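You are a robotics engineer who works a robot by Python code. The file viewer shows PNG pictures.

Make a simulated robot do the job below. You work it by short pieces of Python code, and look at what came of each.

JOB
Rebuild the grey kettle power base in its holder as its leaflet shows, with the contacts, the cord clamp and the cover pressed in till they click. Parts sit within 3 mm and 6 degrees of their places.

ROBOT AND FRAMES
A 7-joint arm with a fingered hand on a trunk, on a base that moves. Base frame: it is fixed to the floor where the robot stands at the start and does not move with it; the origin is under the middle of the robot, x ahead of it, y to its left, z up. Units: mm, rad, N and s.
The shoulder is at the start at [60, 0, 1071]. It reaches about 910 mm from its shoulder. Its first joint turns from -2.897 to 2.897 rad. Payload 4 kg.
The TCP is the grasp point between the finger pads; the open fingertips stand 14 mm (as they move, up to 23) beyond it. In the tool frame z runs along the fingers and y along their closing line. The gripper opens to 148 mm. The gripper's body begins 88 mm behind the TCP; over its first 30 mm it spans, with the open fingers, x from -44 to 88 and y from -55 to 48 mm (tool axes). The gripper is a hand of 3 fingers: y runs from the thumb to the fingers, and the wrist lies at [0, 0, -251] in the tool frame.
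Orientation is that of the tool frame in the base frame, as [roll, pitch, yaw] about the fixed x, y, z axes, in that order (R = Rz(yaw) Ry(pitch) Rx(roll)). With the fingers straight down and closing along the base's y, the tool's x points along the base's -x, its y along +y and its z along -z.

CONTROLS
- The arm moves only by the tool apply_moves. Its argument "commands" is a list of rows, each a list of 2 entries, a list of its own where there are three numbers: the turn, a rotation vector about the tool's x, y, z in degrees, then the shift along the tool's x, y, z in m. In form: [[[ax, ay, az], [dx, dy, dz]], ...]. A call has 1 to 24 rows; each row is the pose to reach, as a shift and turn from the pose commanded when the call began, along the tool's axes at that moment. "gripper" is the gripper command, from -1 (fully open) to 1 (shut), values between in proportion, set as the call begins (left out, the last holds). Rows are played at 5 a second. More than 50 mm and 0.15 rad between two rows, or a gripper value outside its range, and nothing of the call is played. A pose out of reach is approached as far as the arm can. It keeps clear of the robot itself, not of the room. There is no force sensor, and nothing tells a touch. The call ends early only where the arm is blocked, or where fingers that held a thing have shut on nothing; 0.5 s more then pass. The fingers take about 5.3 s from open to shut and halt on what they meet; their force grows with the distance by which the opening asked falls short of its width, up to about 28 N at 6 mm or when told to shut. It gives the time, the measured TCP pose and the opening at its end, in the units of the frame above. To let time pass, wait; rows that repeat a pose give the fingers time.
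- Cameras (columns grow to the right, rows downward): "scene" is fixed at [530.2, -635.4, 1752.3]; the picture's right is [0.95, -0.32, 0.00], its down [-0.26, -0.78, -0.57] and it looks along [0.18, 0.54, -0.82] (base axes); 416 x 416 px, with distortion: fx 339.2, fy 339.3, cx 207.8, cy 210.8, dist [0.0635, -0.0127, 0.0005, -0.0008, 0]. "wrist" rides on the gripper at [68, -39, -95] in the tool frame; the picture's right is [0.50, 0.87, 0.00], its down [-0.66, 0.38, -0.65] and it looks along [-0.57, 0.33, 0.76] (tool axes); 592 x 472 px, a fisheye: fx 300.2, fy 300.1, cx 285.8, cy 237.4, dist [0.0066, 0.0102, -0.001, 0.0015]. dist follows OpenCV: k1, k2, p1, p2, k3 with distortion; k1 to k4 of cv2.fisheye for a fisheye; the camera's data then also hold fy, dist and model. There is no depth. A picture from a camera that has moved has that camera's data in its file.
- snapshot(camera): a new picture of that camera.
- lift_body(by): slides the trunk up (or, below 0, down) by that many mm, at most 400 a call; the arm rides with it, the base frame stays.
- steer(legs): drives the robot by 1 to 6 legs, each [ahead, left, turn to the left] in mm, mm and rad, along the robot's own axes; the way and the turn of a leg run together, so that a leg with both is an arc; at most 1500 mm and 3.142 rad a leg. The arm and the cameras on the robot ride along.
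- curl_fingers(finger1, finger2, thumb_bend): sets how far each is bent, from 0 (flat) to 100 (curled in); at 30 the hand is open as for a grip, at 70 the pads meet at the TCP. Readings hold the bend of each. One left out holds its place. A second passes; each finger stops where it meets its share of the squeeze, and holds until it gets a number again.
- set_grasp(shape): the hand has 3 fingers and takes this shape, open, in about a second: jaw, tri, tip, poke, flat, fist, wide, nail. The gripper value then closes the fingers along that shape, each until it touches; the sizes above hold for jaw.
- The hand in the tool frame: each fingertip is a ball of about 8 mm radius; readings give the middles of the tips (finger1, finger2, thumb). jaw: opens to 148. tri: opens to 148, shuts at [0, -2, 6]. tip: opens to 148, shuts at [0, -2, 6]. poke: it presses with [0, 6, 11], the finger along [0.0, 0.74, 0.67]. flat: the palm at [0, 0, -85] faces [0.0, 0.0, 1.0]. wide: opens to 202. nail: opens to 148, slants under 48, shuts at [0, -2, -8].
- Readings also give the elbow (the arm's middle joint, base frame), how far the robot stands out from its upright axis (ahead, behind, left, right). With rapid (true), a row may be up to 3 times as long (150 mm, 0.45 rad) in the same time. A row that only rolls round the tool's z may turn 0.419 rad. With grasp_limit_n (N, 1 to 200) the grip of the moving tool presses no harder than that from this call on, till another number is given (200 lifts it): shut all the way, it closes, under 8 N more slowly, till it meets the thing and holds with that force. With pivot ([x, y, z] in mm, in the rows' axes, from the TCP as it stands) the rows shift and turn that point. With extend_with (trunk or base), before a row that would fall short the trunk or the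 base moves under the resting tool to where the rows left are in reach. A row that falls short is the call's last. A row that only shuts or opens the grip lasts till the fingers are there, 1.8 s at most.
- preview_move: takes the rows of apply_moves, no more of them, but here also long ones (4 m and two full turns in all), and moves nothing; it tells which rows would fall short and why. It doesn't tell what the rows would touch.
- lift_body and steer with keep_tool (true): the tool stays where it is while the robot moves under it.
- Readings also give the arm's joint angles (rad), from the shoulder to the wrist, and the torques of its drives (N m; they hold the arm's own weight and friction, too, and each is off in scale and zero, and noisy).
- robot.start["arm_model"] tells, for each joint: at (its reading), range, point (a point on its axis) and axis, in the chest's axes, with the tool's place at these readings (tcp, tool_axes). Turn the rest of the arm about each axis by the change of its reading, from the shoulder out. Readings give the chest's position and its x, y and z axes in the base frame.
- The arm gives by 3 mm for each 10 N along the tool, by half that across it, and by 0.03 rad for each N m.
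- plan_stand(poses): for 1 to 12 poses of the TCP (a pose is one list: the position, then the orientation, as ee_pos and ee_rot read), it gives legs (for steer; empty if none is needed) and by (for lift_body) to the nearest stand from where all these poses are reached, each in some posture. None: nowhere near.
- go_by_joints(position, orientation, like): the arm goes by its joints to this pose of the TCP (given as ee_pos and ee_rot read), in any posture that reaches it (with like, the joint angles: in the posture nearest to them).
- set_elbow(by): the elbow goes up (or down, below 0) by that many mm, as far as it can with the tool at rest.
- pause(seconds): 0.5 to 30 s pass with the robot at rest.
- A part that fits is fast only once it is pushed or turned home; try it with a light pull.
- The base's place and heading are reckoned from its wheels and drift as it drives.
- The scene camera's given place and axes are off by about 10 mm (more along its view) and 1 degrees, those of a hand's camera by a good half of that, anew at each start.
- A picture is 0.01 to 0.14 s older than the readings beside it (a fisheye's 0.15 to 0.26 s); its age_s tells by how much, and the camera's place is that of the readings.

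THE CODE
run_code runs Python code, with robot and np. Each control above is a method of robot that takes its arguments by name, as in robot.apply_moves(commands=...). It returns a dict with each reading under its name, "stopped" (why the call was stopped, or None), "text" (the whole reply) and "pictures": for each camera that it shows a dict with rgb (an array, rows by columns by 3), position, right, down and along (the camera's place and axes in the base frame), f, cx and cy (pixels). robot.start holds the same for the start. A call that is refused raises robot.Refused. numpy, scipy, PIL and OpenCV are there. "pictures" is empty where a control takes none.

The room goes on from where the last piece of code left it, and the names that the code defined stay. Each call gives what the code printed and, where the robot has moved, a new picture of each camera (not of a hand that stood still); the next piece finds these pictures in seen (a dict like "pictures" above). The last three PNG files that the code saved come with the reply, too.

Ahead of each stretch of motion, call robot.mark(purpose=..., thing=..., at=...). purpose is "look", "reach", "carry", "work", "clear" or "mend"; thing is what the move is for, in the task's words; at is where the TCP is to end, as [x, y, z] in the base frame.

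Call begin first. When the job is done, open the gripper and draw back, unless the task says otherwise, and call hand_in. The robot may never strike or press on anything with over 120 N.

Request:
begin()

```text
The code runs in /workdir/runs/start0.
time_s: 0.0
ee_pos: [311.8, -202.3, 1098.7]
ee_rot: [-3.139, 0.001, -3.141]
grip_width: 147.9
shape: jaw
bend: [30.0, 30.0, 30.0]
fingertips: [[71.3, 40.4, 5.5], [-71.0, 41.8, 5.9], [-1.0, -82.5, 6.3]]
joint angles: [-0.127, -0.136, -0.728, 1.967, -0.094, 1.278, -2.138]
joint torques: [-0.02, -3.49, 1.15, -5.82, -0.07, 0.04, 0.0]
elbow: [43.1, -28.6, 1411.6]
trunk travel left (down, up): [-506.0, 84.0]
robot x, y, heading: [-1.7, 1.5, -0.002]
stands out: [395.0, 285.0, 308.0, 292.0]
chest position: [-0.5, -0.3, 1070.5]
chest axes: [[1.0, 0.0, 0.0], [0.0, 1.0, 0.0], [0.0, 0.0, 1.0]]
at 0 s; pictures: scene, wrist
```

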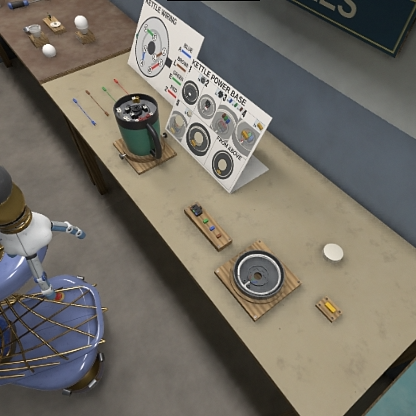

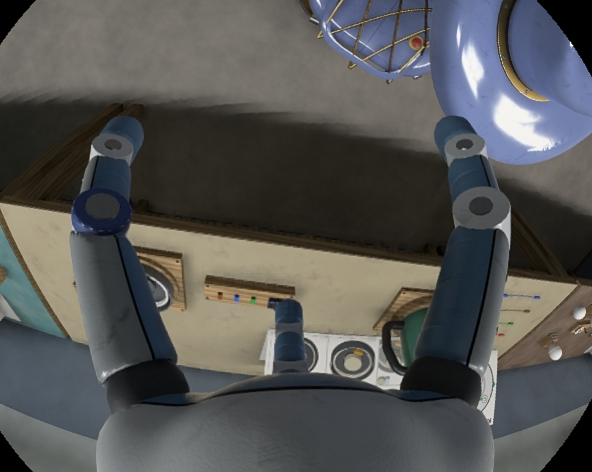

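```python
from PIL import Image
import cv2, json
print(robot.start.keys())
print(robot.start['arm_model'])
for k,p in robot.start['pictures'].items():
    print(k,{a:b for a,b in p.items() if a!='rgb'})
s=robot.start['pictures']['scene']['rgb']
Image.fromarray(s).resize((1248,1248),Image.LANCZOS).save('s.png')
Image.fromarray(s[40:200,150:290]).resize((1120,1280),Image.LANCZOS).save('s2.png')
Image.fromarray(s[190:340,170:360]).resize((1330,1050),Image.LANCZOS).save('s3.png')
```

```text
dict_keys(['stopped', 'text', 'time_s', 'ee_pos', 'ee_rot', 'grip_width', 'shape', 'bend', 'fingertips', 'joint angles', 'joint torques', 'elbow', 'trunk travel left (down, up)', 'robot x, y, heading', 'stands out', 'chest position', 'chest axes', 'pictures', 'arm_model'])
{'at': [-0.12776, -0.13666, -0.72728, 1.96716, -0.09477, 1.2781, -2.13838], 'range': [[-2.86234, 2.86234], [-1.46608, 2.05949], [-2.56563, 2.56563], [0.03491, 2.56563], [-2.86234, 2.86234], [-2.00713, 2.00713], [-3.00197, 3.00197]], 'point': [[60.0, 0.0, -161.7], [60.0, 0.0, 0.2], [46.4, -1.8, 100.2], [44.4, -26.5, 337.4], [134.9, -88.3, 342.3], [312.5, -201.5, 278.8], [312.5, -201.5, 208.8]], 'axis': [[0.0, 0.0, -1.0], [-0.1274, 0.9919, 0.0], [-0.1352, -0.0174, 0.9907], [0.5582, 0.8247, 0.0906], [0.8073, -0.5147, -0.2886], [0.5376, 0.8432, -0.0001], [0.0, 0.0, -1.0]], 'slides': [False, False, False, False, False, False, False], 'tcp': [312.5, -201.5, 28.2], 'tool_axes': [[-1.0, 0.0, 0.0], [0.0, 1.0, 0.0], [0.0, 0.0, -1.0]]}
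scene {'position': array([ 530.2, -635.4, 1752.3]), 'right': array([ 0.9479, -0.3186,  0.    ]), 'down': array([-0.2611, -0.777 , -0.5728]), 'along': array([ 0.1825,  0.543 , -0.8197]), 'f': 339.2, 'cx': 207.8, 'cy': 210.8, 'fy': 339.3, 'dist': array([ 0.0635, -0.0127,  0.0005, -0.0008,  0.    ]), 'model': 'radial', 'age_s': 0.027}
wrist {'position': array([ 246.2, -240.8, 1193.5]), 'right': array([-5.001e-01,  8.659e-01,  3.000e-04]), 'down': array([0.6558, 0.3785, 0.6532]), 'along': array([ 0.5655,  0.3268, -0.7572]), 'f': 300.2, 'cx': 285.8, 'cy': 237.4, 'fy': 300.1, 'dist': array([ 0.0066,  0.0102, -0.001 ,  0.0015]), 'model': 'fisheye', 'age_s': 0.216}
at 0 s; pictures: s.png, s2.png, s3.png
```

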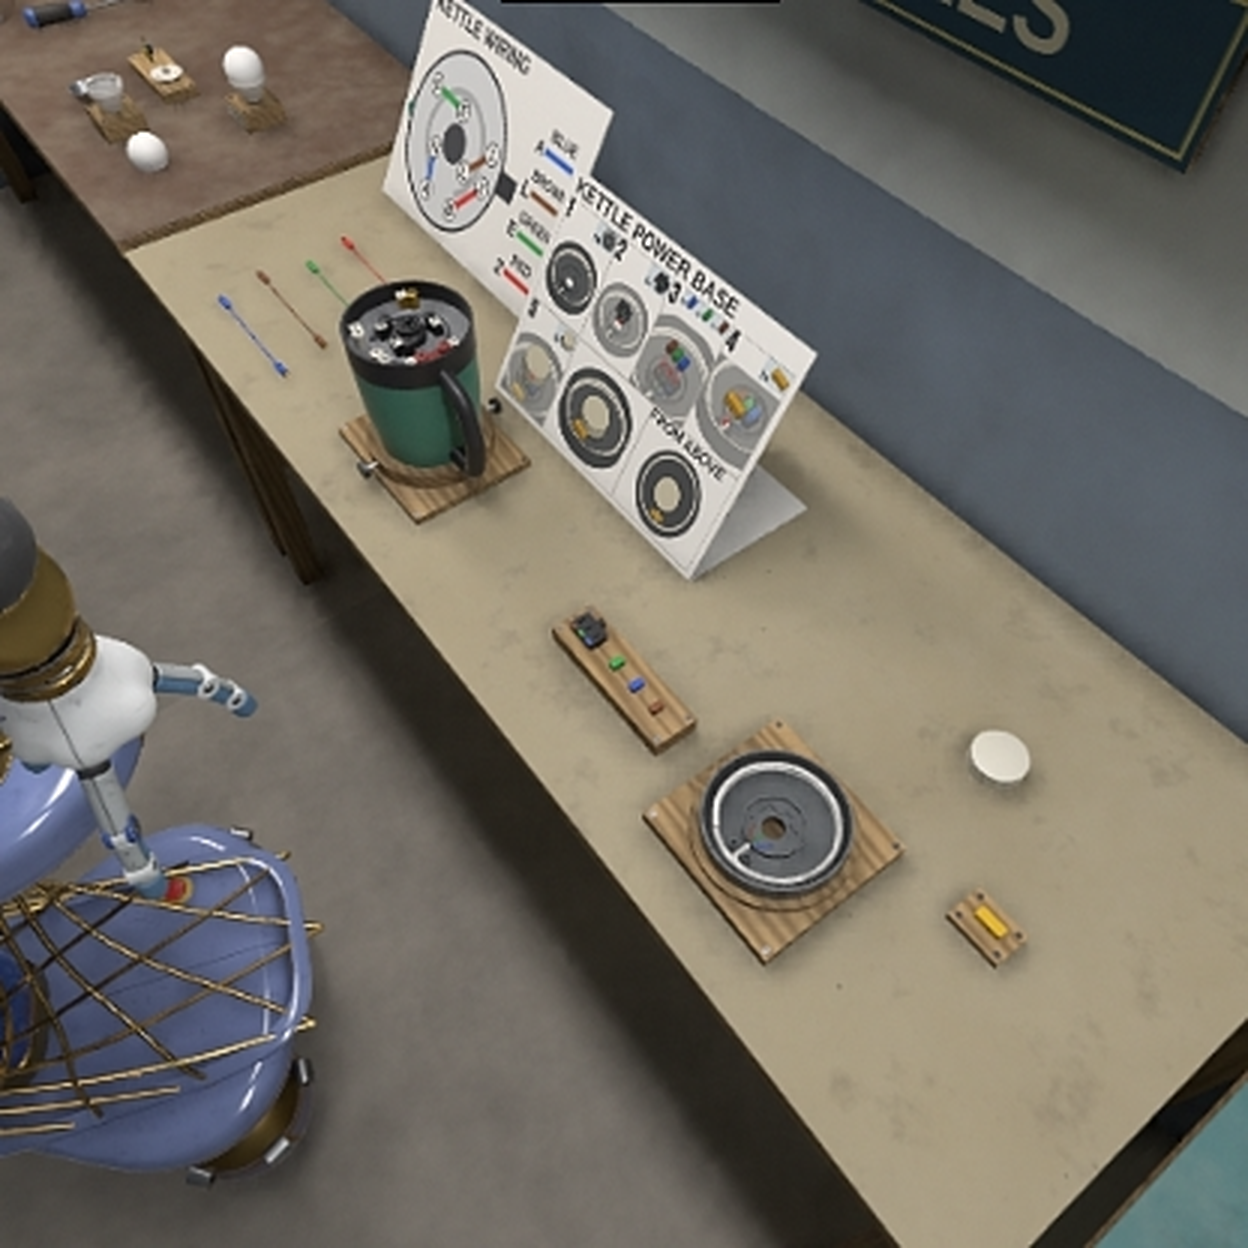

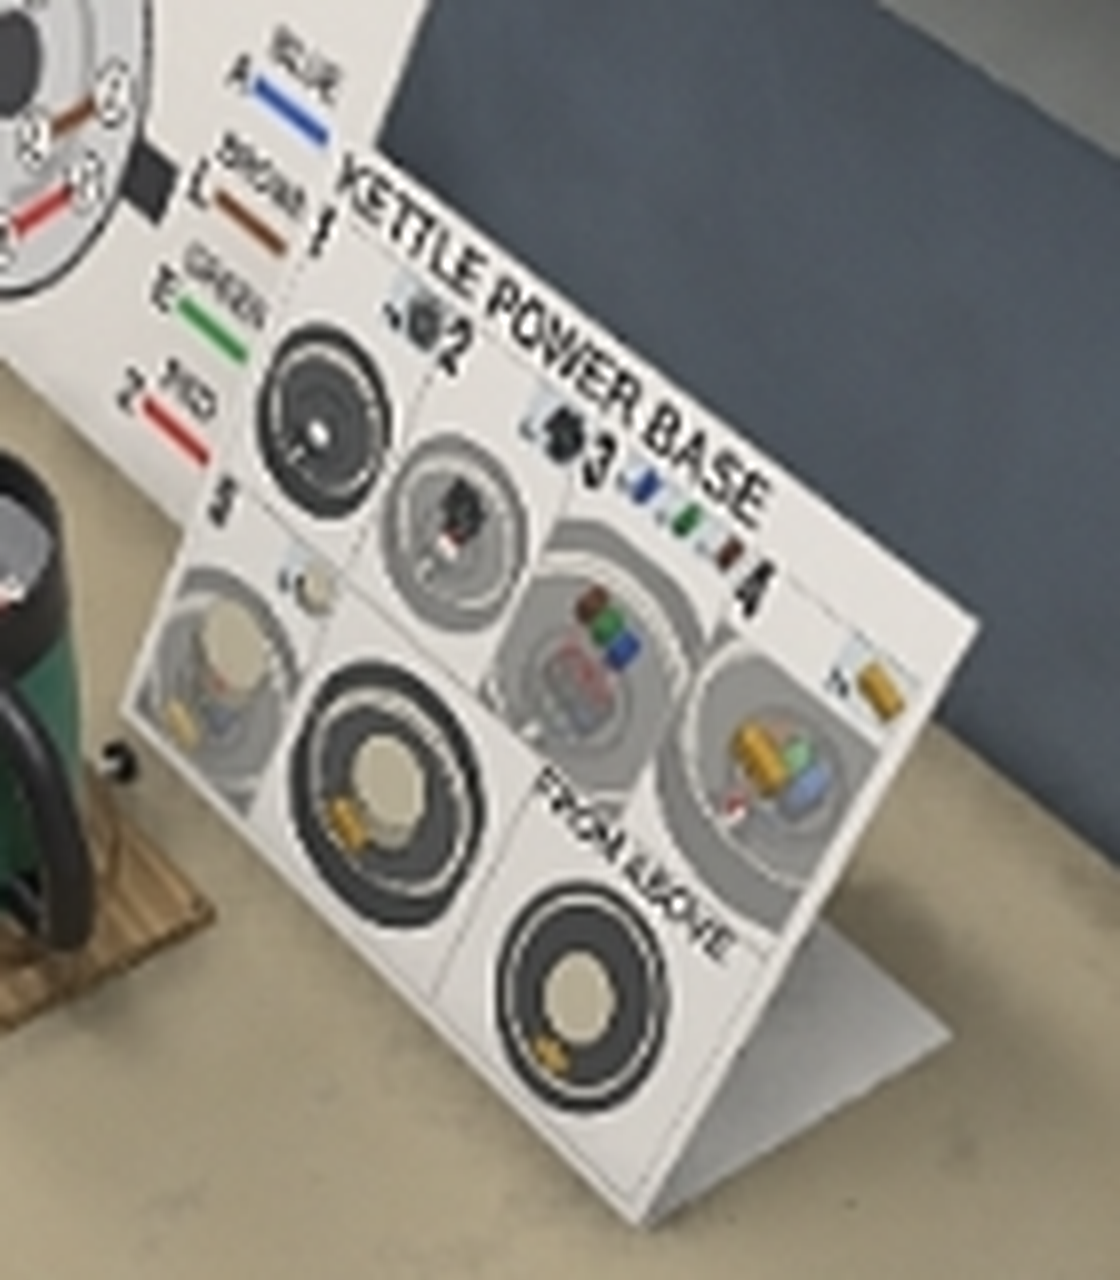

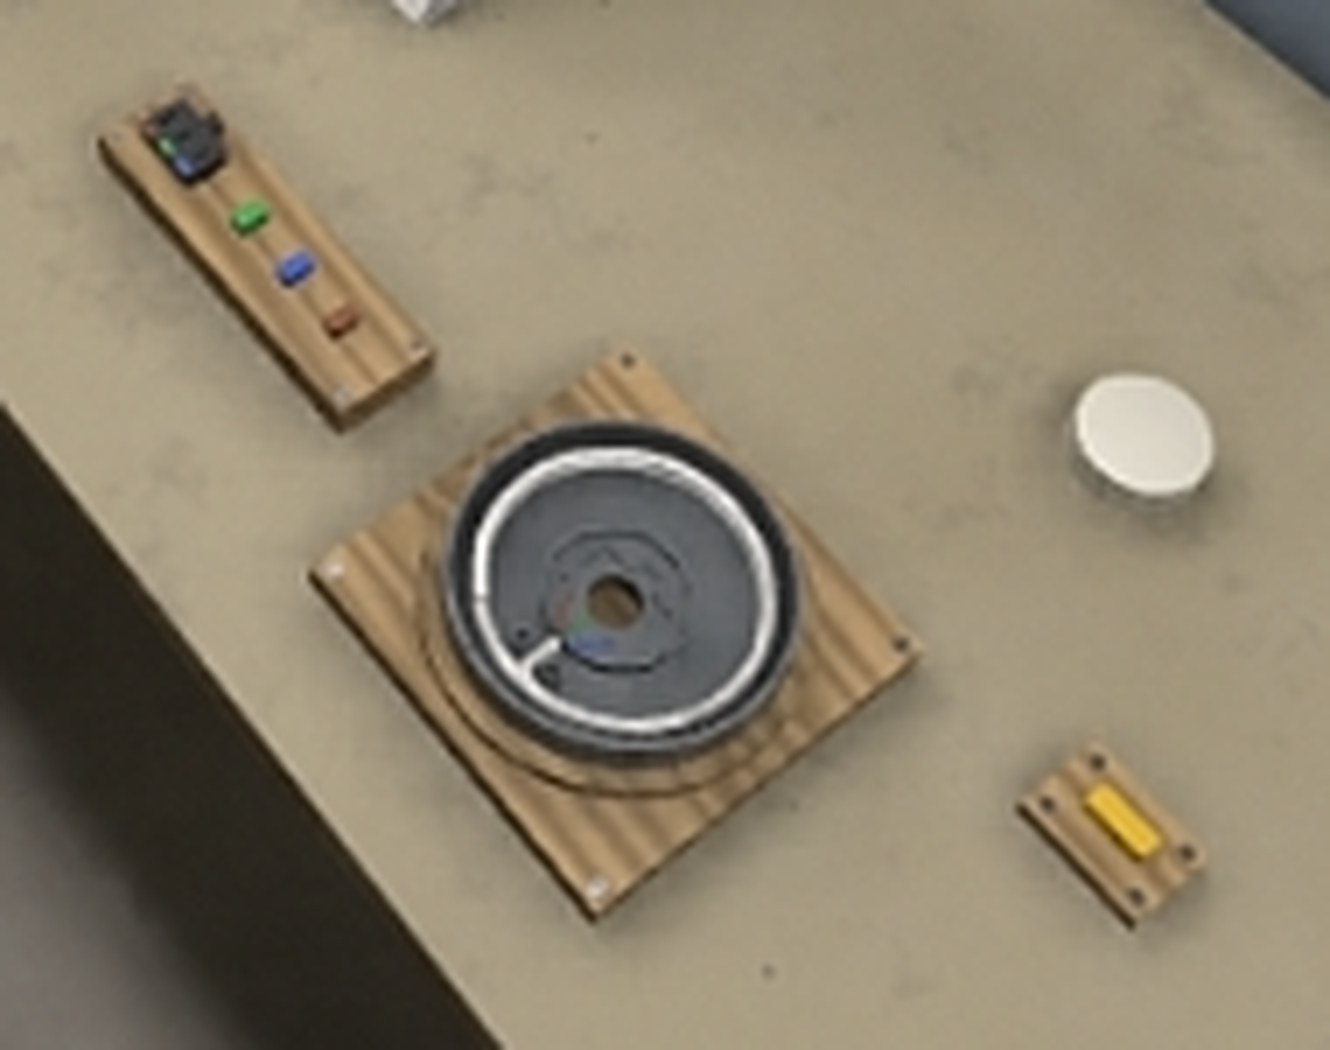

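```python
from scipy.spatial.transform import Rotation as Rot
def Kmat(p): return np.array([[p['f'],0,p['cx']],[0,p.get('fy',p['f']),p['cy']],[0,0,1.]])
def Rcam(p):
    M=np.array([p['right'],p['down'],p['along']]).T
    u,_,vt=np.linalg.svd(M); return u@vt
def ray(p,uv):
    pts=np.array(uv,float).reshape(-1,1,2)
    if p['model']=='fisheye': n=cv2.fisheye.undistortPoints(pts,Kmat(p),np.array(p['dist'],float))
    else: n=cv2.undistortPoints(pts,Kmat(p),np.array(p['dist'],float))
    n=n.reshape(-1,2); d=np.c_[n,np.ones(len(n))]@Rcam(p).T
    d/=np.linalg.norm(d,axis=1)[:,None]
    return d if np.ndim(uv)>1 else d[0]
def proj(p,X):
    X=np.array(X,float); c=(X.reshape(-1,3)-p['position'])@Rcam(p)
    if p['model']=='fisheye':
        r=np.hypot(c[:,0],c[:,1]); th=np.arctan2(r,c[:,2]); k=p['dist']
        td=th*(1+k[0]*th**2+k[1]*th**4+k[2]*th**6+k[3]*th**8)
        s=td/np.maximum(r,1e-9)
        uv=np.c_[p['f']*c[:,0]*s+p['cx'],p['fy']*c[:,1]*s+p['cy']]
    else:
        uv=cv2.projectPoints(c.reshape(-1,1,3),np.zeros(3),np.zeros(3),Kmat(p),np.array(p['dist'],float))[0].reshape(-1,2)
    return uv if X.ndim>1 else uv[0]
def onz(p,uv,z):
    d=ray(p,uv); o=p['position']
    if d.ndim==1: return o+d*(z-o[2])/d[2]
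    return o+d*((z-o[2])/d[:,2])[:,None]
def tri(obs):
    A=np.zeros((3,3));b=np.zeros(3);L=[]
    for p,uv in obs:
        d=ray(p,uv);M=np.eye(3)-np.outer(d,d);A+=M;b+=M@p['position'];L.append((M,p['position']))
    X=np.linalg.solve(A,b)
    return X,[float(np.linalg.norm(M@(X-o))) for M,o in L]
def crop(img,x0,y0,x1,y1,sc,name,grid=10):
    from PIL import ImageDraw
    im=Image.fromarray(np.clip(img[y0:y1,x0:x1],0,255).astype(np.uint8)).resize(((x1-x0)*sc,(y1-y0)*sc),Image.BICUBIC)
    d=ImageDraw.Draw(im)
    if grid:
        for x in range((x0+grid-1)//grid*grid,x1,grid):
            X=(x-x0+.5)*sc; d.line([X,0,X,8],fill=(255,255,0)); d.text((X+2,8),str(x),fill=(255,255,0))
        for y in range((y0+grid-1)//grid*grid,y1,grid):
            Y=(y-y0+.5)*sc; d.line([0,Y,8,Y],fill=(255,255,0)); d.text((10,Y-4),str(y),fill=(255,255,0))
    im.save(name); return im
def avg(cam,n=8):
    ps=[robot.snapshot(camera=cam)['pictures'][cam] for _ in range(n)]
    p=dict(ps[-1]); p['rgb']=np.mean([q['rgb'].astype(float) for q in ps],0); p['all']=[q['rgb'] for q in ps]
    return p
S0=avg('scene',8); W0=avg('wrist',4)
print(np.std(np.array(S0['all']).astype(float),0).mean(), np.std(np.array(W0['all']).astype(float),0).mean())
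crop(W0['rgb'],130,230,330,350,6,'w1.png')
crop(W0['rgb'],250,270,560,430,4,'w2.png')
crop(S0['rgb'],170,190,360,340,7,'s3.png')
print(robot.snapshot(camera='scene')['text'])
```

```text
0.6915835020079153 3.3781397017075747
taken
at 0 s; pictures: w1.png, w2.png, s3.png
```

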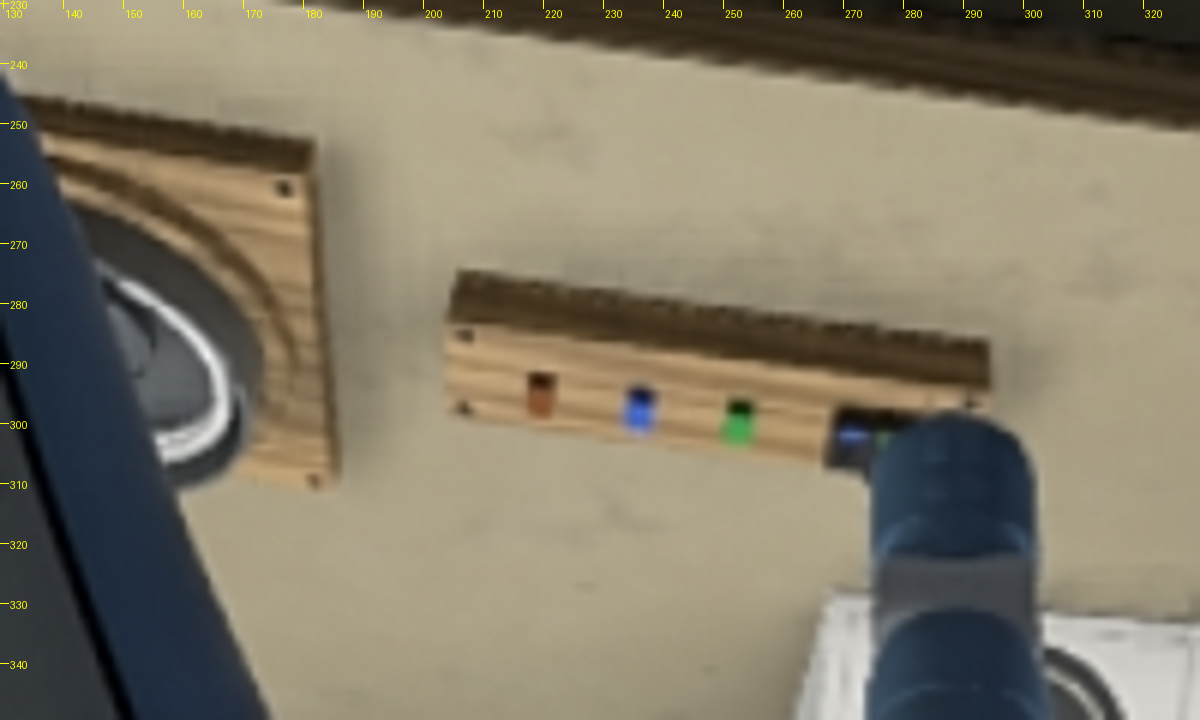

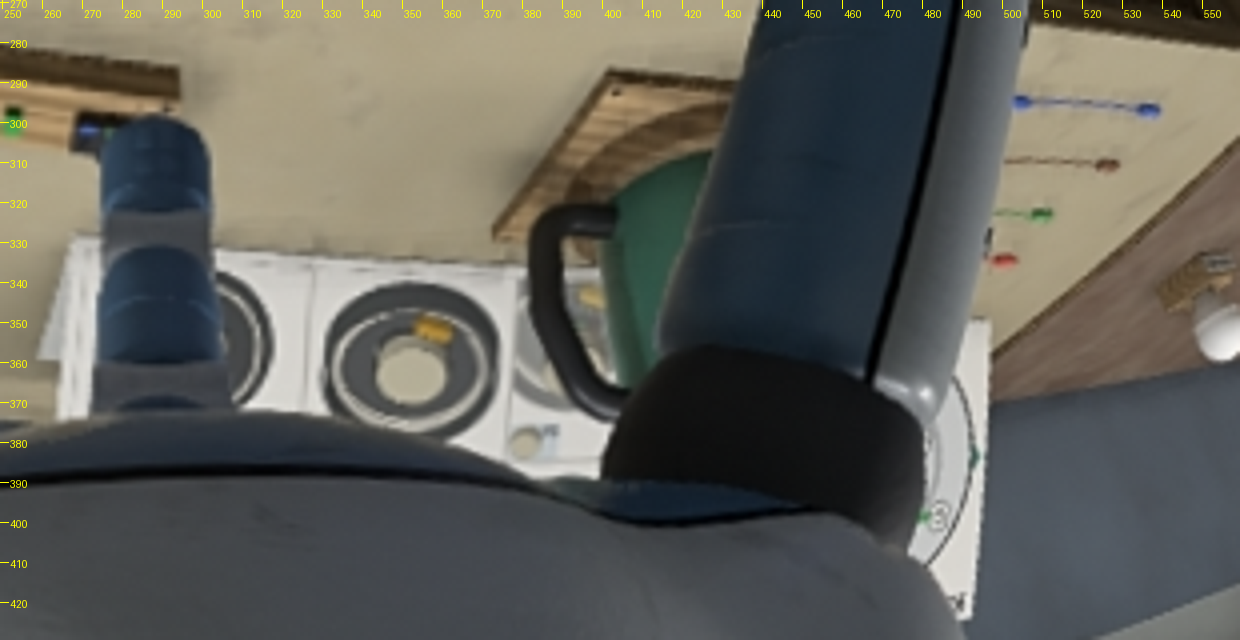

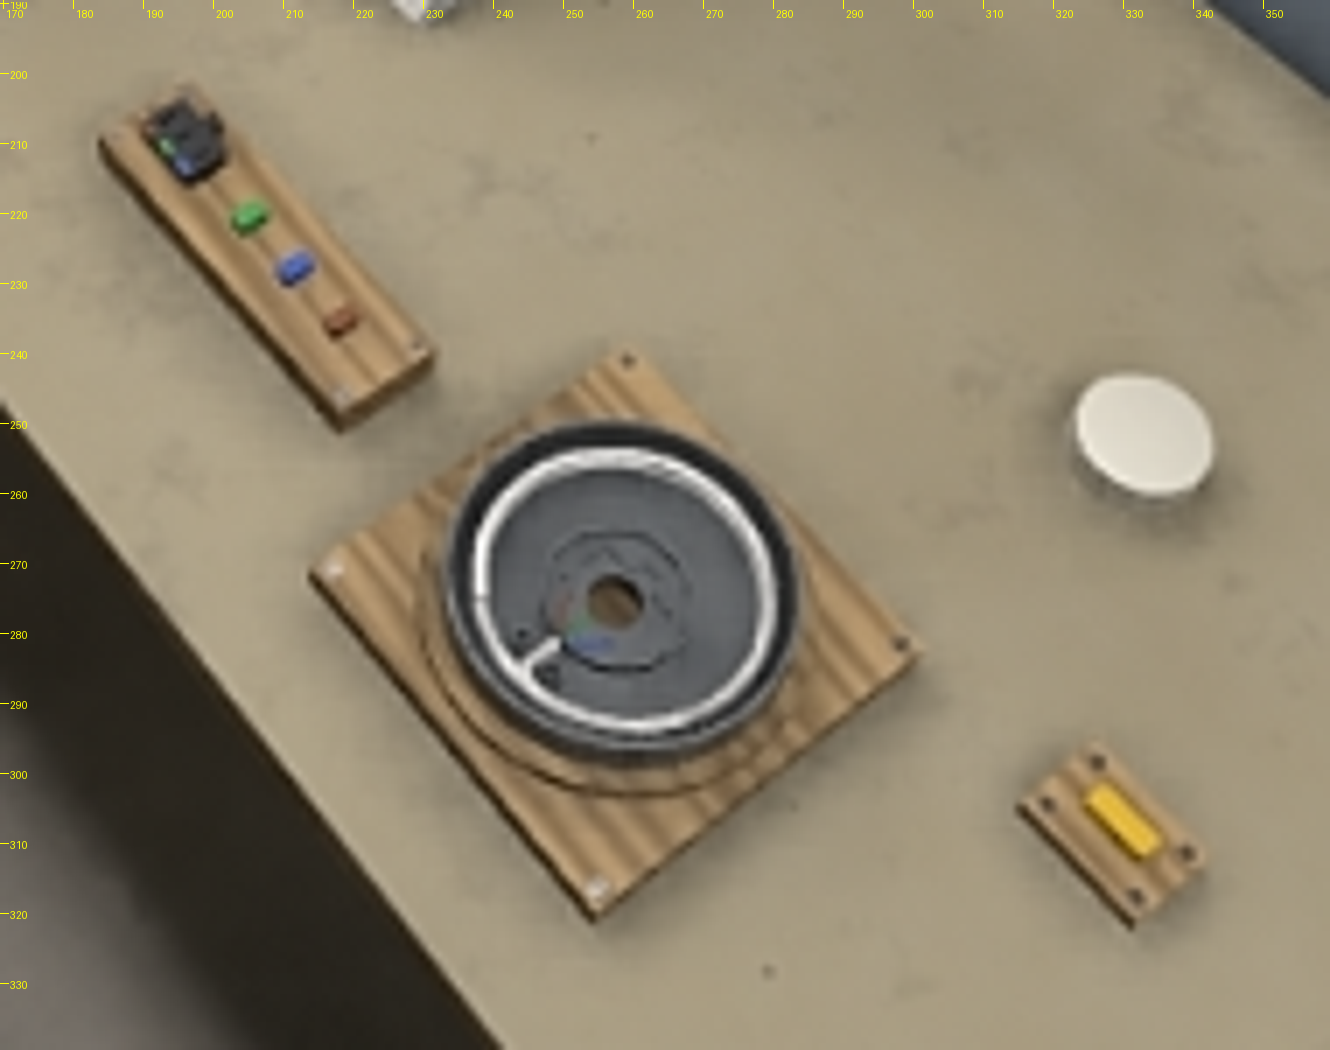

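```python
np.set_printoptions(precision=2,suppress=True,linewidth=160)
for n,a,b in [('green',(204.8,220.0),(252.6,300.5)),('blue',(211.2,227.5),(236,298.3)),('brown',(218,235),(219.5,296.3)),
  ('holder screw near-left',(217.3,270.7),(176.7,260.7)),('holder far left',(259.3,241),(182,309.5)),
  ('rack screw nr',(218,246.2),(206.8,285.2)),('rack screw fr',(229,238.8),(206.6,297.4)),('leaflet corner',(230,192.5),(268,328.5))]:
    print(n,*tri([(S0,a),(W0,b)]))
for n,a,z in [('base c',(257.3,275.3),875),('cover',(333,251.5),870),('clamp',(330,306.8),875),('block',(196,209),880),('tbl1',(170,247),850),('tbl2',(241,340),850),('tbl3',(42,85),850),('leaf l',(165,129),850),('leaf r',(230,192.5),850)]:
    print(n,onz(S0,a,z))
```

```text
green [717.68 -47.39 812.88] [1.852123495718037, 1.8521234957180037]
blue [728.29 -81.38 813.27] [1.2559647092966617, 1.2559647092967425]
brown [ 739.85 -114.73  813.64] [0.6508885609571495, 0.6508885609570957]
holder screw near-left [ 698.69 -224.87  799.99] [0.34352231151015017, 0.3435223115101538]
holder far left [ 862.38 -169.19  796.89] [0.8548347434870581, 0.8548347434870366]
rack screw nr [ 727.74 -149.12  806.8 ] [0.11750636654095555, 0.1175063665409679]
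rack screw fr [ 770.47 -134.85  805.18] [0.8216029688185948, 0.8216029688186408]
leaflet corner [848.37  56.29 780.11] [2.8164494078897504, 2.8164494078898508]
base c [ 786.27 -305.09  875.  ]
cover [1025.57 -303.45  870.  ]
clamp [ 930.52 -445.19  875.  ]
block [691.39 -39.19 880.  ]
tbl1 [ 580.67 -127.57  850.  ]
tbl2 [ 683.56 -444.57  850.  ]
tbl3 [270.67 806.32 850.  ]
leaf l [697.07 382.32 850.  ]
leaf r [826.01   9.78 850.  ]
at 0 s; pictures: none, as the robot has not moved
```

```python
for n,a,z in [('base c',(257.3,275.3),810),('cover',(333,251.5),810),('clamp',(330,306.8),810),('block',(196,209),815),('tbl1',(170,247),785),('tbl2',(241,340),785),('tbl3',(42,85),785),('tbl4',(299,415),785),('leaf l',(165,129),785),('leaf r',(230,192.5),785),('kettle',(143,150),800),('k corner',(139.5,173),785)]:
    print(n,onz(S0,a,z))
for a in [(200,234),(320,250)]: print(onz(W0,a,785))
def ortho(p,cx,cy,z,half,res,name=None,ang=0,grid=None):
    # up in image = direction at angle ang
    from PIL import ImageDraw
    n=int(2*half/res); u=(np.arange(n)+.5-n/2)*res
    U,V=np.meshgrid(u,u); a=np.array([np.cos(ang),np.sin(ang)]); l=np.array([-a[1],a[0]])
    X=cx-V*a[0]-U*l[0]; Y=cy-V*a[1]-U*l[1]
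    uv=proj(p,np.c_[X.ravel(),Y.ravel(),np.full(X.size,z)]).reshape(n,n,2).astype(np.float32)
    im=cv2.remap(p['rgb'].astype(np.float32),uv[...,0],uv[...,1],cv2.INTER_CUBIC)
    im=np.clip(im,0,255).astype(np.uint8)
    if name: Image.fromarray(im).save(name)
    return im
ortho(S0,750,0,790,600,1.2,'o.png');
```

```text
base c [ 805.24 -280.61  810.  ]
cover [1059.26 -280.87  810.  ]
clamp [ 960.18 -431.1   810.  ]
block [703.4    5.23 815.  ]
tbl1 [584.3  -90.99 785.  ]
tbl2 [ 694.61 -430.82  785.  ]
tbl3 [251.98 910.18 785.  ]
tbl4 [ 763.   -632.99  785.  ]
leaf l [709.09 455.64 785.  ]
leaf r [847.32  56.25 785.  ]
kettle [595.03 349.71 800.  ]
k corner [557.49 251.39 785.  ]
[ 622.58 -204.42  785.  ]
[546.26   6.64 785.  ]
at 0 s; pictures: o.png
```

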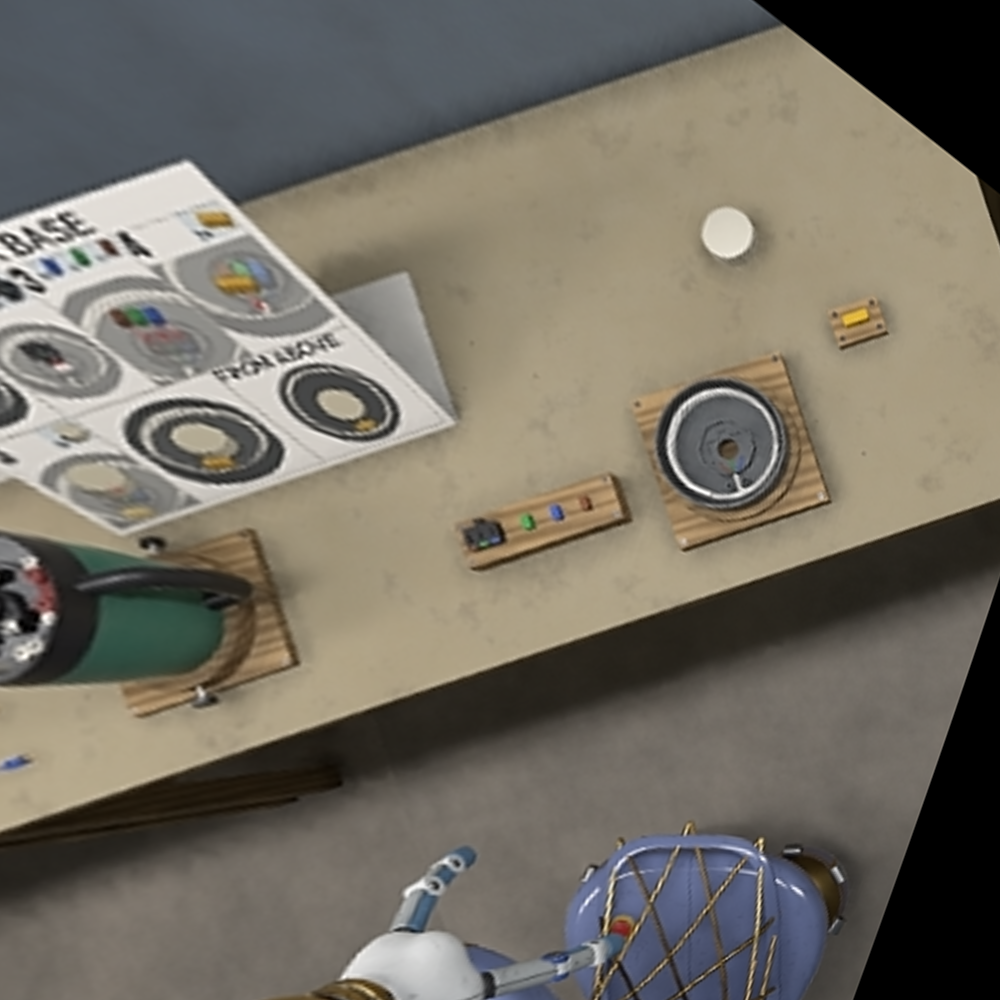

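```python
TH=np.radians(18.2); A=np.array([np.cos(TH),np.sin(TH),0]); Lf=np.array([-np.sin(TH),np.cos(TH),0]); Z=np.array([0,0,1.])
RT=np.array([A,Lf,Z]).T
def T2B(p): return np.array(p,float)@RT.T
def B2T(p): return np.array(p,float)@RT
for uv in [(431,40),(435,90),(470,150),(510,165),(560,155)]:
    print(uv,[onz(W0,uv,z)[:2].round() for z in (880,820,760,700)])
print('scene trunk',[onz(S0,(45,262),z)[:2].round() for z in (880,820,760,700)])
print('base front',[onz(S0,(103,320),z)[:2].round() for z in (300,200,100)],[onz(W0,(380,80),z)[:2].round() for z in (300,200,100)])
print('legs',B2T(onz(W0,(130,104),0)),B2T(onz(S0,(103,194),0)), 'corner',B2T(onz(W0,(2,203),785)))
def Rdown(yaw):  # tool y along table direction yaw (deg from 'a' axis)
    y=np.cos(np.radians(yaw))*A+np.sin(np.radians(yaw))*Lf; z=-Z; x=np.cross(y,z); return np.array([x,y,z]).T
def rpy(R): return Rot.from_matrix(R).as_euler('xyz')
for yaw in (0,90,180):
    poses=[list(p)+list(rpy(Rdown(yaw))) for p in [(703,5,820),(805,-280,820),(1059,-281,810),(960,-431,815),(1059,-281,880)]]
    print(yaw,robot.plan_stand(poses=poses)['text'])
```

```text
(431, 40) [array([ 174., -110.]), array([161., -85.]), array([147., -60.]), array([133., -35.])]
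(435, 90) [array([214., -71.]), array([208., -38.]), array([202.,  -6.]), array([196.,  27.])]
(470, 150) [array([239.,  22.]), array([238.,  73.]), array([236., 123.]), array([235., 173.])]
(510, 165) [array([212.,  96.]), array([206., 160.]), array([199., 225.]), array([193., 289.])]
(560, 155) [array([138., 165.]), array([117., 243.]), array([ 97., 321.]), array([ 76., 398.])]
scene trunk [array([237., -78.]), array([217., -40.]), array([197.,  -1.]), array([177.,  37.])]
base front [array([255., -65.]), array([236., -26.]), array([218.,  13.])] [array([242.,  79.]), array([241., 114.]), array([241., 150.])]
legs [ 565.42 -900.26    0.  ] [573.76 724.93   0.  ] corner [ 534.09 -881.66  785.  ]
0 legs: [[450.0, -225.0, 0.0]]
by: 0.0
90 legs: [[450.0, -225.0, 0.0]]
by: 0.0
180 legs: [[450.0, -225.0, 0.0]]
by: 0.0
at 0 s; pictures: scene, wrist
```

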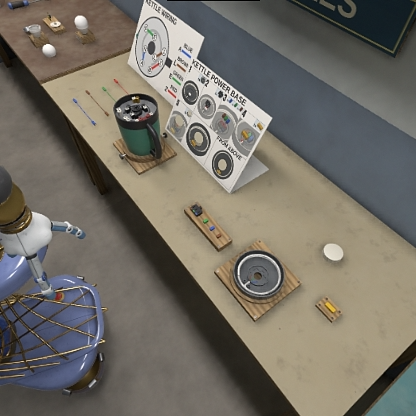

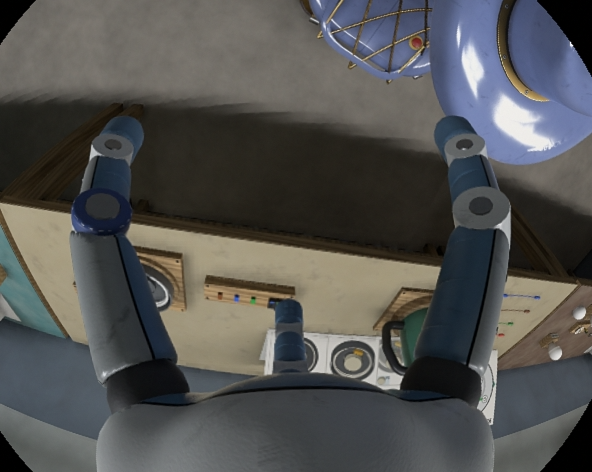

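```python
tgt=T2B([232,-500,0])[:2]; th=TH
V=np.array([[np.sin(th)/th,-(1-np.cos(th))/th],[(1-np.cos(th))/th,np.sin(th)/th]])
leg=np.linalg.solve(V,tgt); print(tgt,leg)
robot.mark(purpose="reach",thing="kettle power base in its holder",at=list(T2B([232+312,-500-202,1099])))
r=robot.steer(legs=[[float(leg[0]),float(leg[1]),float(th)]])
print(r['text'])
```

```text
[ 376.56 -402.52] [ 309.46 -458.94]
time_s: 3.3
ee_pos: [734.1, -485.0, 1098.5]
ee_rot: [-3.141, 0.0, -2.824]
grip_width: 147.9
shape: jaw
bend: [30.0, 30.0, 30.0]
fingertips: [[71.3, 40.4, 5.5], [-71.0, 41.8, 5.9], [-1.0, -82.5, 6.3]]
joint angles: [-0.127, -0.136, -0.728, 1.967, -0.094, 1.278, -2.138]
joint torques: [-0.03, -3.35, 1.39, -5.73, -0.06, -0.01, -0.02]
elbow: [425.3, -399.3, 1405.8]
trunk travel left (down, up): [-506.0, 84.0]
robot x, y, heading: [373.9, -391.7, 0.322]
stands out: [395.0, 289.0, 322.0, 293.0]
chest position: [376.4, -391.4, 1070.0]
chest axes: [[0.9501, 0.3118, -0.0001], [-0.3118, 0.9501, 0.0002], [0.0001, -0.0001, 1.0]]
at 3 s; pictures: scene, wrist
```

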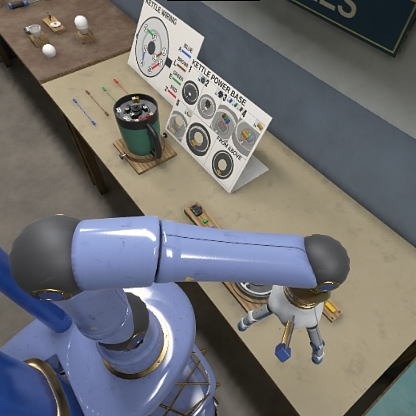

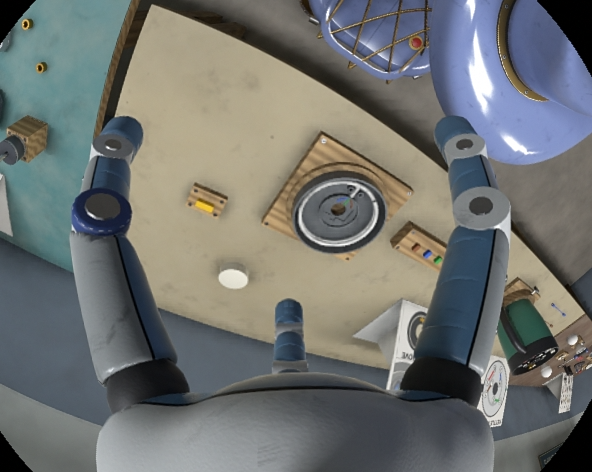

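```python
from scipy.spatial.transform import Slerp
# everything below in table frame T (base frame turned by TH)
def RD(yaw):
    y=np.array([np.cos(np.radians(yaw)),np.sin(np.radians(yaw)),0]); z=-Z; return np.array([np.cross(y,z),y,z]).T
def meas(r): return B2T(r['ee_pos']), RT.T@Rot.from_euler('xyz',r['ee_rot']).as_matrix()
AM=robot.start['arm_model']
def fk(q):
    p=np.array(AM['tcp'],float); R=np.array(AM['tool_axes'],float).T
    for i in range(6,-1,-1):
        Ri=Rot.from_rotvec(np.array(AM['axis'][i])*(q[i]-AM['at'][i])).as_matrix(); c=np.array(AM['point'][i])
        p=Ri@(p-c)+c; R=Ri@R
    return p,R
CH=B2T([375.4,-391.4,1070.3])
cmd={'p':CH+np.array(AM['tcp']),'R':RD(90)}
camt=np.array([68,-39,-95.]); camR=np.array([[0.5,0.8660,0],[-0.6558,0.3786,-0.6532],[-0.5657,0.3266,0.7572]]).T
LOG=[]; VIEWS={}
def setcam(v,t=None,Rc=None):
    t=camt if t is None else t; Rc=camR if Rc is None else Rc
    v['position']=v['p']+v['R']@t; M=v['R']@Rc; v['right'],v['down'],v['along']=M[:,0],M[:,1],M[:,2]; return v
last=r
def view(name,n=6):
    v=avg('wrist',n); v.pop('all'); v['cmd']=(cmd['p'].copy(),cmd['R'].copy()); v['meas']=meas(last); v['q']=last['joint angles']
    v['tips']=np.array(last['fingertips']); v['p'],v['R']=v['cmd']; setcam(v); VIEWS[name]=v; return v
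def report(r):
    global last
    last=r; p,R=meas(r); pf,Rf=fk(r['joint angles'])
    LOG.append((cmd['p'].copy(),cmd['R'].copy(),{k:v for k,v in r.items() if k!='pictures'}))
    print('t',r['time_s'],'stopped',r['stopped'],'| cmd',cmd['p'],'meas-cmd',p-cmd['p'],'fk-cmd',pf+CH-cmd['p'],'chest',B2T(r['chest position'])-CH)
    print('  rot err',np.degrees(Rot.from_matrix(R@cmd['R'].T).as_rotvec()),'w',r['grip_width'],'bend',r['bend'],'tips',r['fingertips'])
    print('  q',r['joint angles'],'tau',r['joint torques'])
def mkrows(wps,step=40,astep=0.13,hold=0):
    p0,R0=cmd['p'],cmd['R']; rows=[]; pp,Rp=p0,R0
    for w in wps:
        p=np.array(w[0],float); R=w[1] if len(w)>1 and w[1] is not None else Rp; st=w[2] if len(w)>2 else step
        rv=Rot.from_matrix(Rp.T@R).as_rotvec()
        n=int(max(1,np.ceil(np.linalg.norm(p-pp)/st-1e-6),np.ceil(np.linalg.norm(rv)/astep)))
        for i in range(1,n+1):
            pi=pp+(p-pp)*i/n; Ri=Rp@Rot.from_rotvec(rv*i/n).as_matrix()
            rows.append([np.degrees(Rot.from_matrix(R0.T@Ri).as_rotvec()).tolist(),(R0.T@(pi-p0)/1000).tolist()])
        pp,Rp=p,R
    rows+= [rows[-1]]*hold
    return rows,pp,Rp
def move(wps,step=40,astep=0.13,hold=0,**kw):
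    rows,p,R=mkrows(wps,step,astep,hold)
    r=robot.apply_moves(commands=rows,**kw)
    cmd['p'],cmd['R']=p,R
    report(r)
    if r['stopped']: print(r['text'])
    return r
def prev(wps,**k):
    rows,_,_=mkrows(wps,**k); print(len(rows),robot.preview_move(commands=rows)['text'])
def mark(purpose,thing,p): robot.mark(purpose=purpose,thing=thing,at=[float(x) for x in T2B(p)])
def sceneT(p):
    q=dict(p)
    for k in ('position','right','down','along'): q[k]=B2T(p[k])
    return q
S0T=sceneT(S0)
V1=view('v1')
tg=[635,-540,925]
prev([(tg,RD(90))])
mark('look','kettle power base',tg)
move([(tg,RD(90))])
V2=view('v2')
crop(V2['rgb'],150,70,430,350,4,'a.png',20)
```

```text
7 every row is in reach
fingertips at the last pose, as now bent (base frame): [[691.0, -298.0, 919.0], [826.0, -253.0, 919.0], [797.0, -392.0, 919.0]]
t 5.5 stopped None | cmd [ 635. -540.  925.] meas-cmd [-0.8   0.11  1.3 ] fk-cmd [-0.22 -0.52  0.48] chest [ 0.6   0.22 -0.3 ]
  rot err [-0.03  0.   -0.  ] w 147.9 bend [30.0, 30.0, 30.0] tips [[71.3, 40.4, 5.5], [-71.0, 41.8, 5.9], [-1.0, -82.5, 6.3]]
  q [-0.293, 0.222, -0.485, 2.215, 0.154, 0.737, -1.866] tau [0.48, -8.62, -0.18, -4.28, -0.06, -0.01, -0.02]
at 6 s; pictures: scene, wrist, a.png
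```

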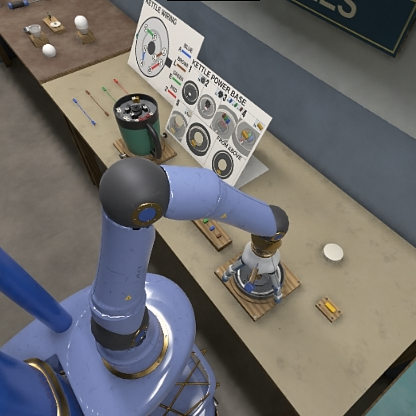

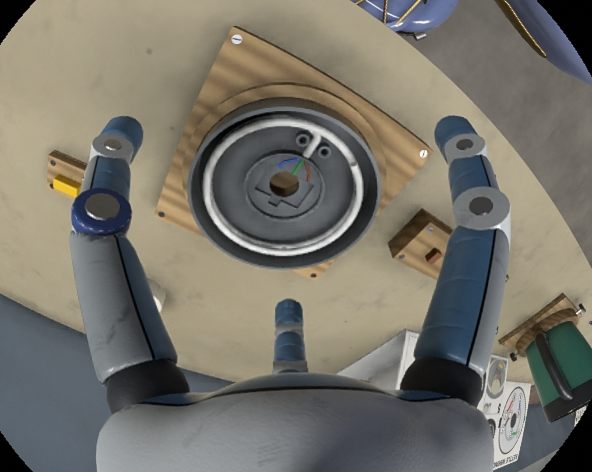

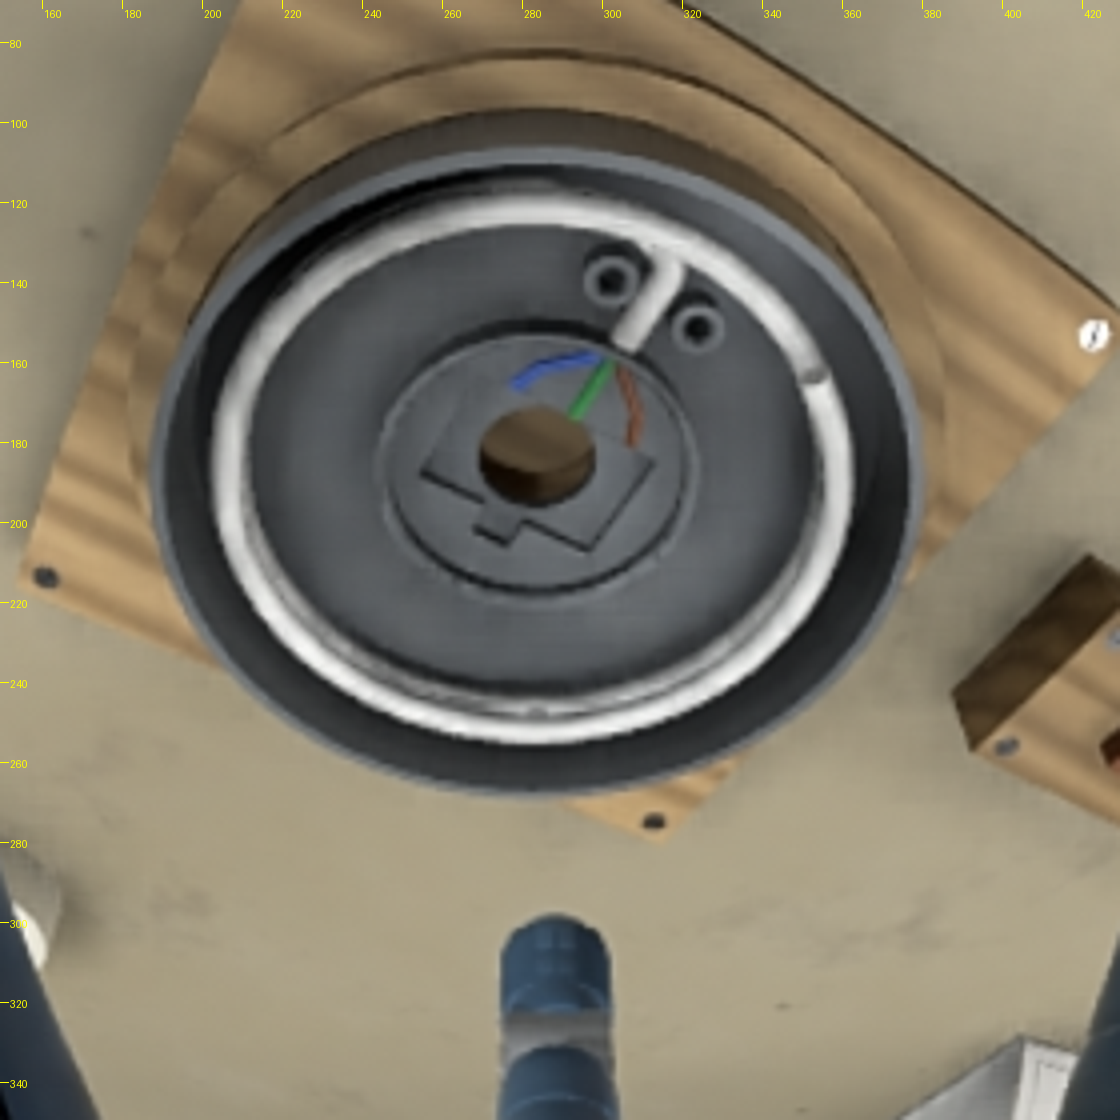

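```python
az=np.radians(25)
Rl=Rot.from_rotvec(-np.radians(24)*np.array([-np.sin(az),np.cos(az),0])).as_matrix()@RD(85)
pl=np.array([665,-135,1125])-Rl@camt
print(pl,Rl@camR[:,2],[pl+Rl@np.array(t) for t in last['fingertips']])
mid=[650,-305,950]
prev([(mid,RD(88)),(pl,Rl)])
mark('look','leaflet',pl)
move([(mid,RD(88))])
V3=view('v3')
move([(pl,Rl)])
V4=view('v4',10)
crop(V3['rgb'],150,70,450,320,4,'a.png',20)
Image.fromarray(V4['rgb'][::-1,::-1].astype(np.uint8)).resize((592*2,472*2),Image.BICUBIC).save('b.png')
```

```text
[ 765.02  -88.61 1070.1 ] [ 0.82  0.38 -0.43] [array([ 702.79,  -39.69, 1048.17]), array([ 835.11,  -55.15, 1098.22]), array([ 764.31, -168.32, 1047.92])]
13 every row is in reach
fingertips at the last pose, as now bent (base frame): [[680.0, 183.0, 1048.0], [810.0, 208.0, 1098.0], [777.0, 79.0, 1048.0]]
t 7.2 stopped None | cmd [ 650. -305.  950.] meas-cmd [-1.04 -1.11  0.1 ] fk-cmd [ 0.09 -1.6   0.16] chest [ 0.66  0.1  -0.3 ]
  rot err [-0.21 -0.16  0.05] w 147.9 bend [30.0, 30.0, 30.0] tips [[71.3, 40.4, 5.5], [-71.0, 41.8, 5.9], [-1.0, -82.5, 6.3]]
  q [-0.757, 0.3, -0.325, 1.991, 0.119, 0.869, -1.166] tau [0.45, -9.79, -0.09, -5.0, 0.03, 0.04, -0.04]
t 8.9 stopped None | cmd [ 765.02  -88.61 1070.1 ] meas-cmd [1.41 0.2  0.5 ] fk-cmd [ 1.62 -0.06  0.79] chest [-1.08  1.83  0.7 ]
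  rot err [-0.29  0.44 -0.23] w 147.9 bend [30.0, 30.0, 30.0] tips [[71.3, 40.4, 5.5], [-71.0, 41.8, 5.9], [-1.0, -82.5, 6.3]]
  q [-0.96, 0.546, -0.323, 1.283, 0.066, 0.942, -0.796] tau [-0.51, -15.13, -0.65, -6.09, -0.12, -0.35, 0.03]
at 9 s; pictures: scene, wrist, a.png, b.png
```

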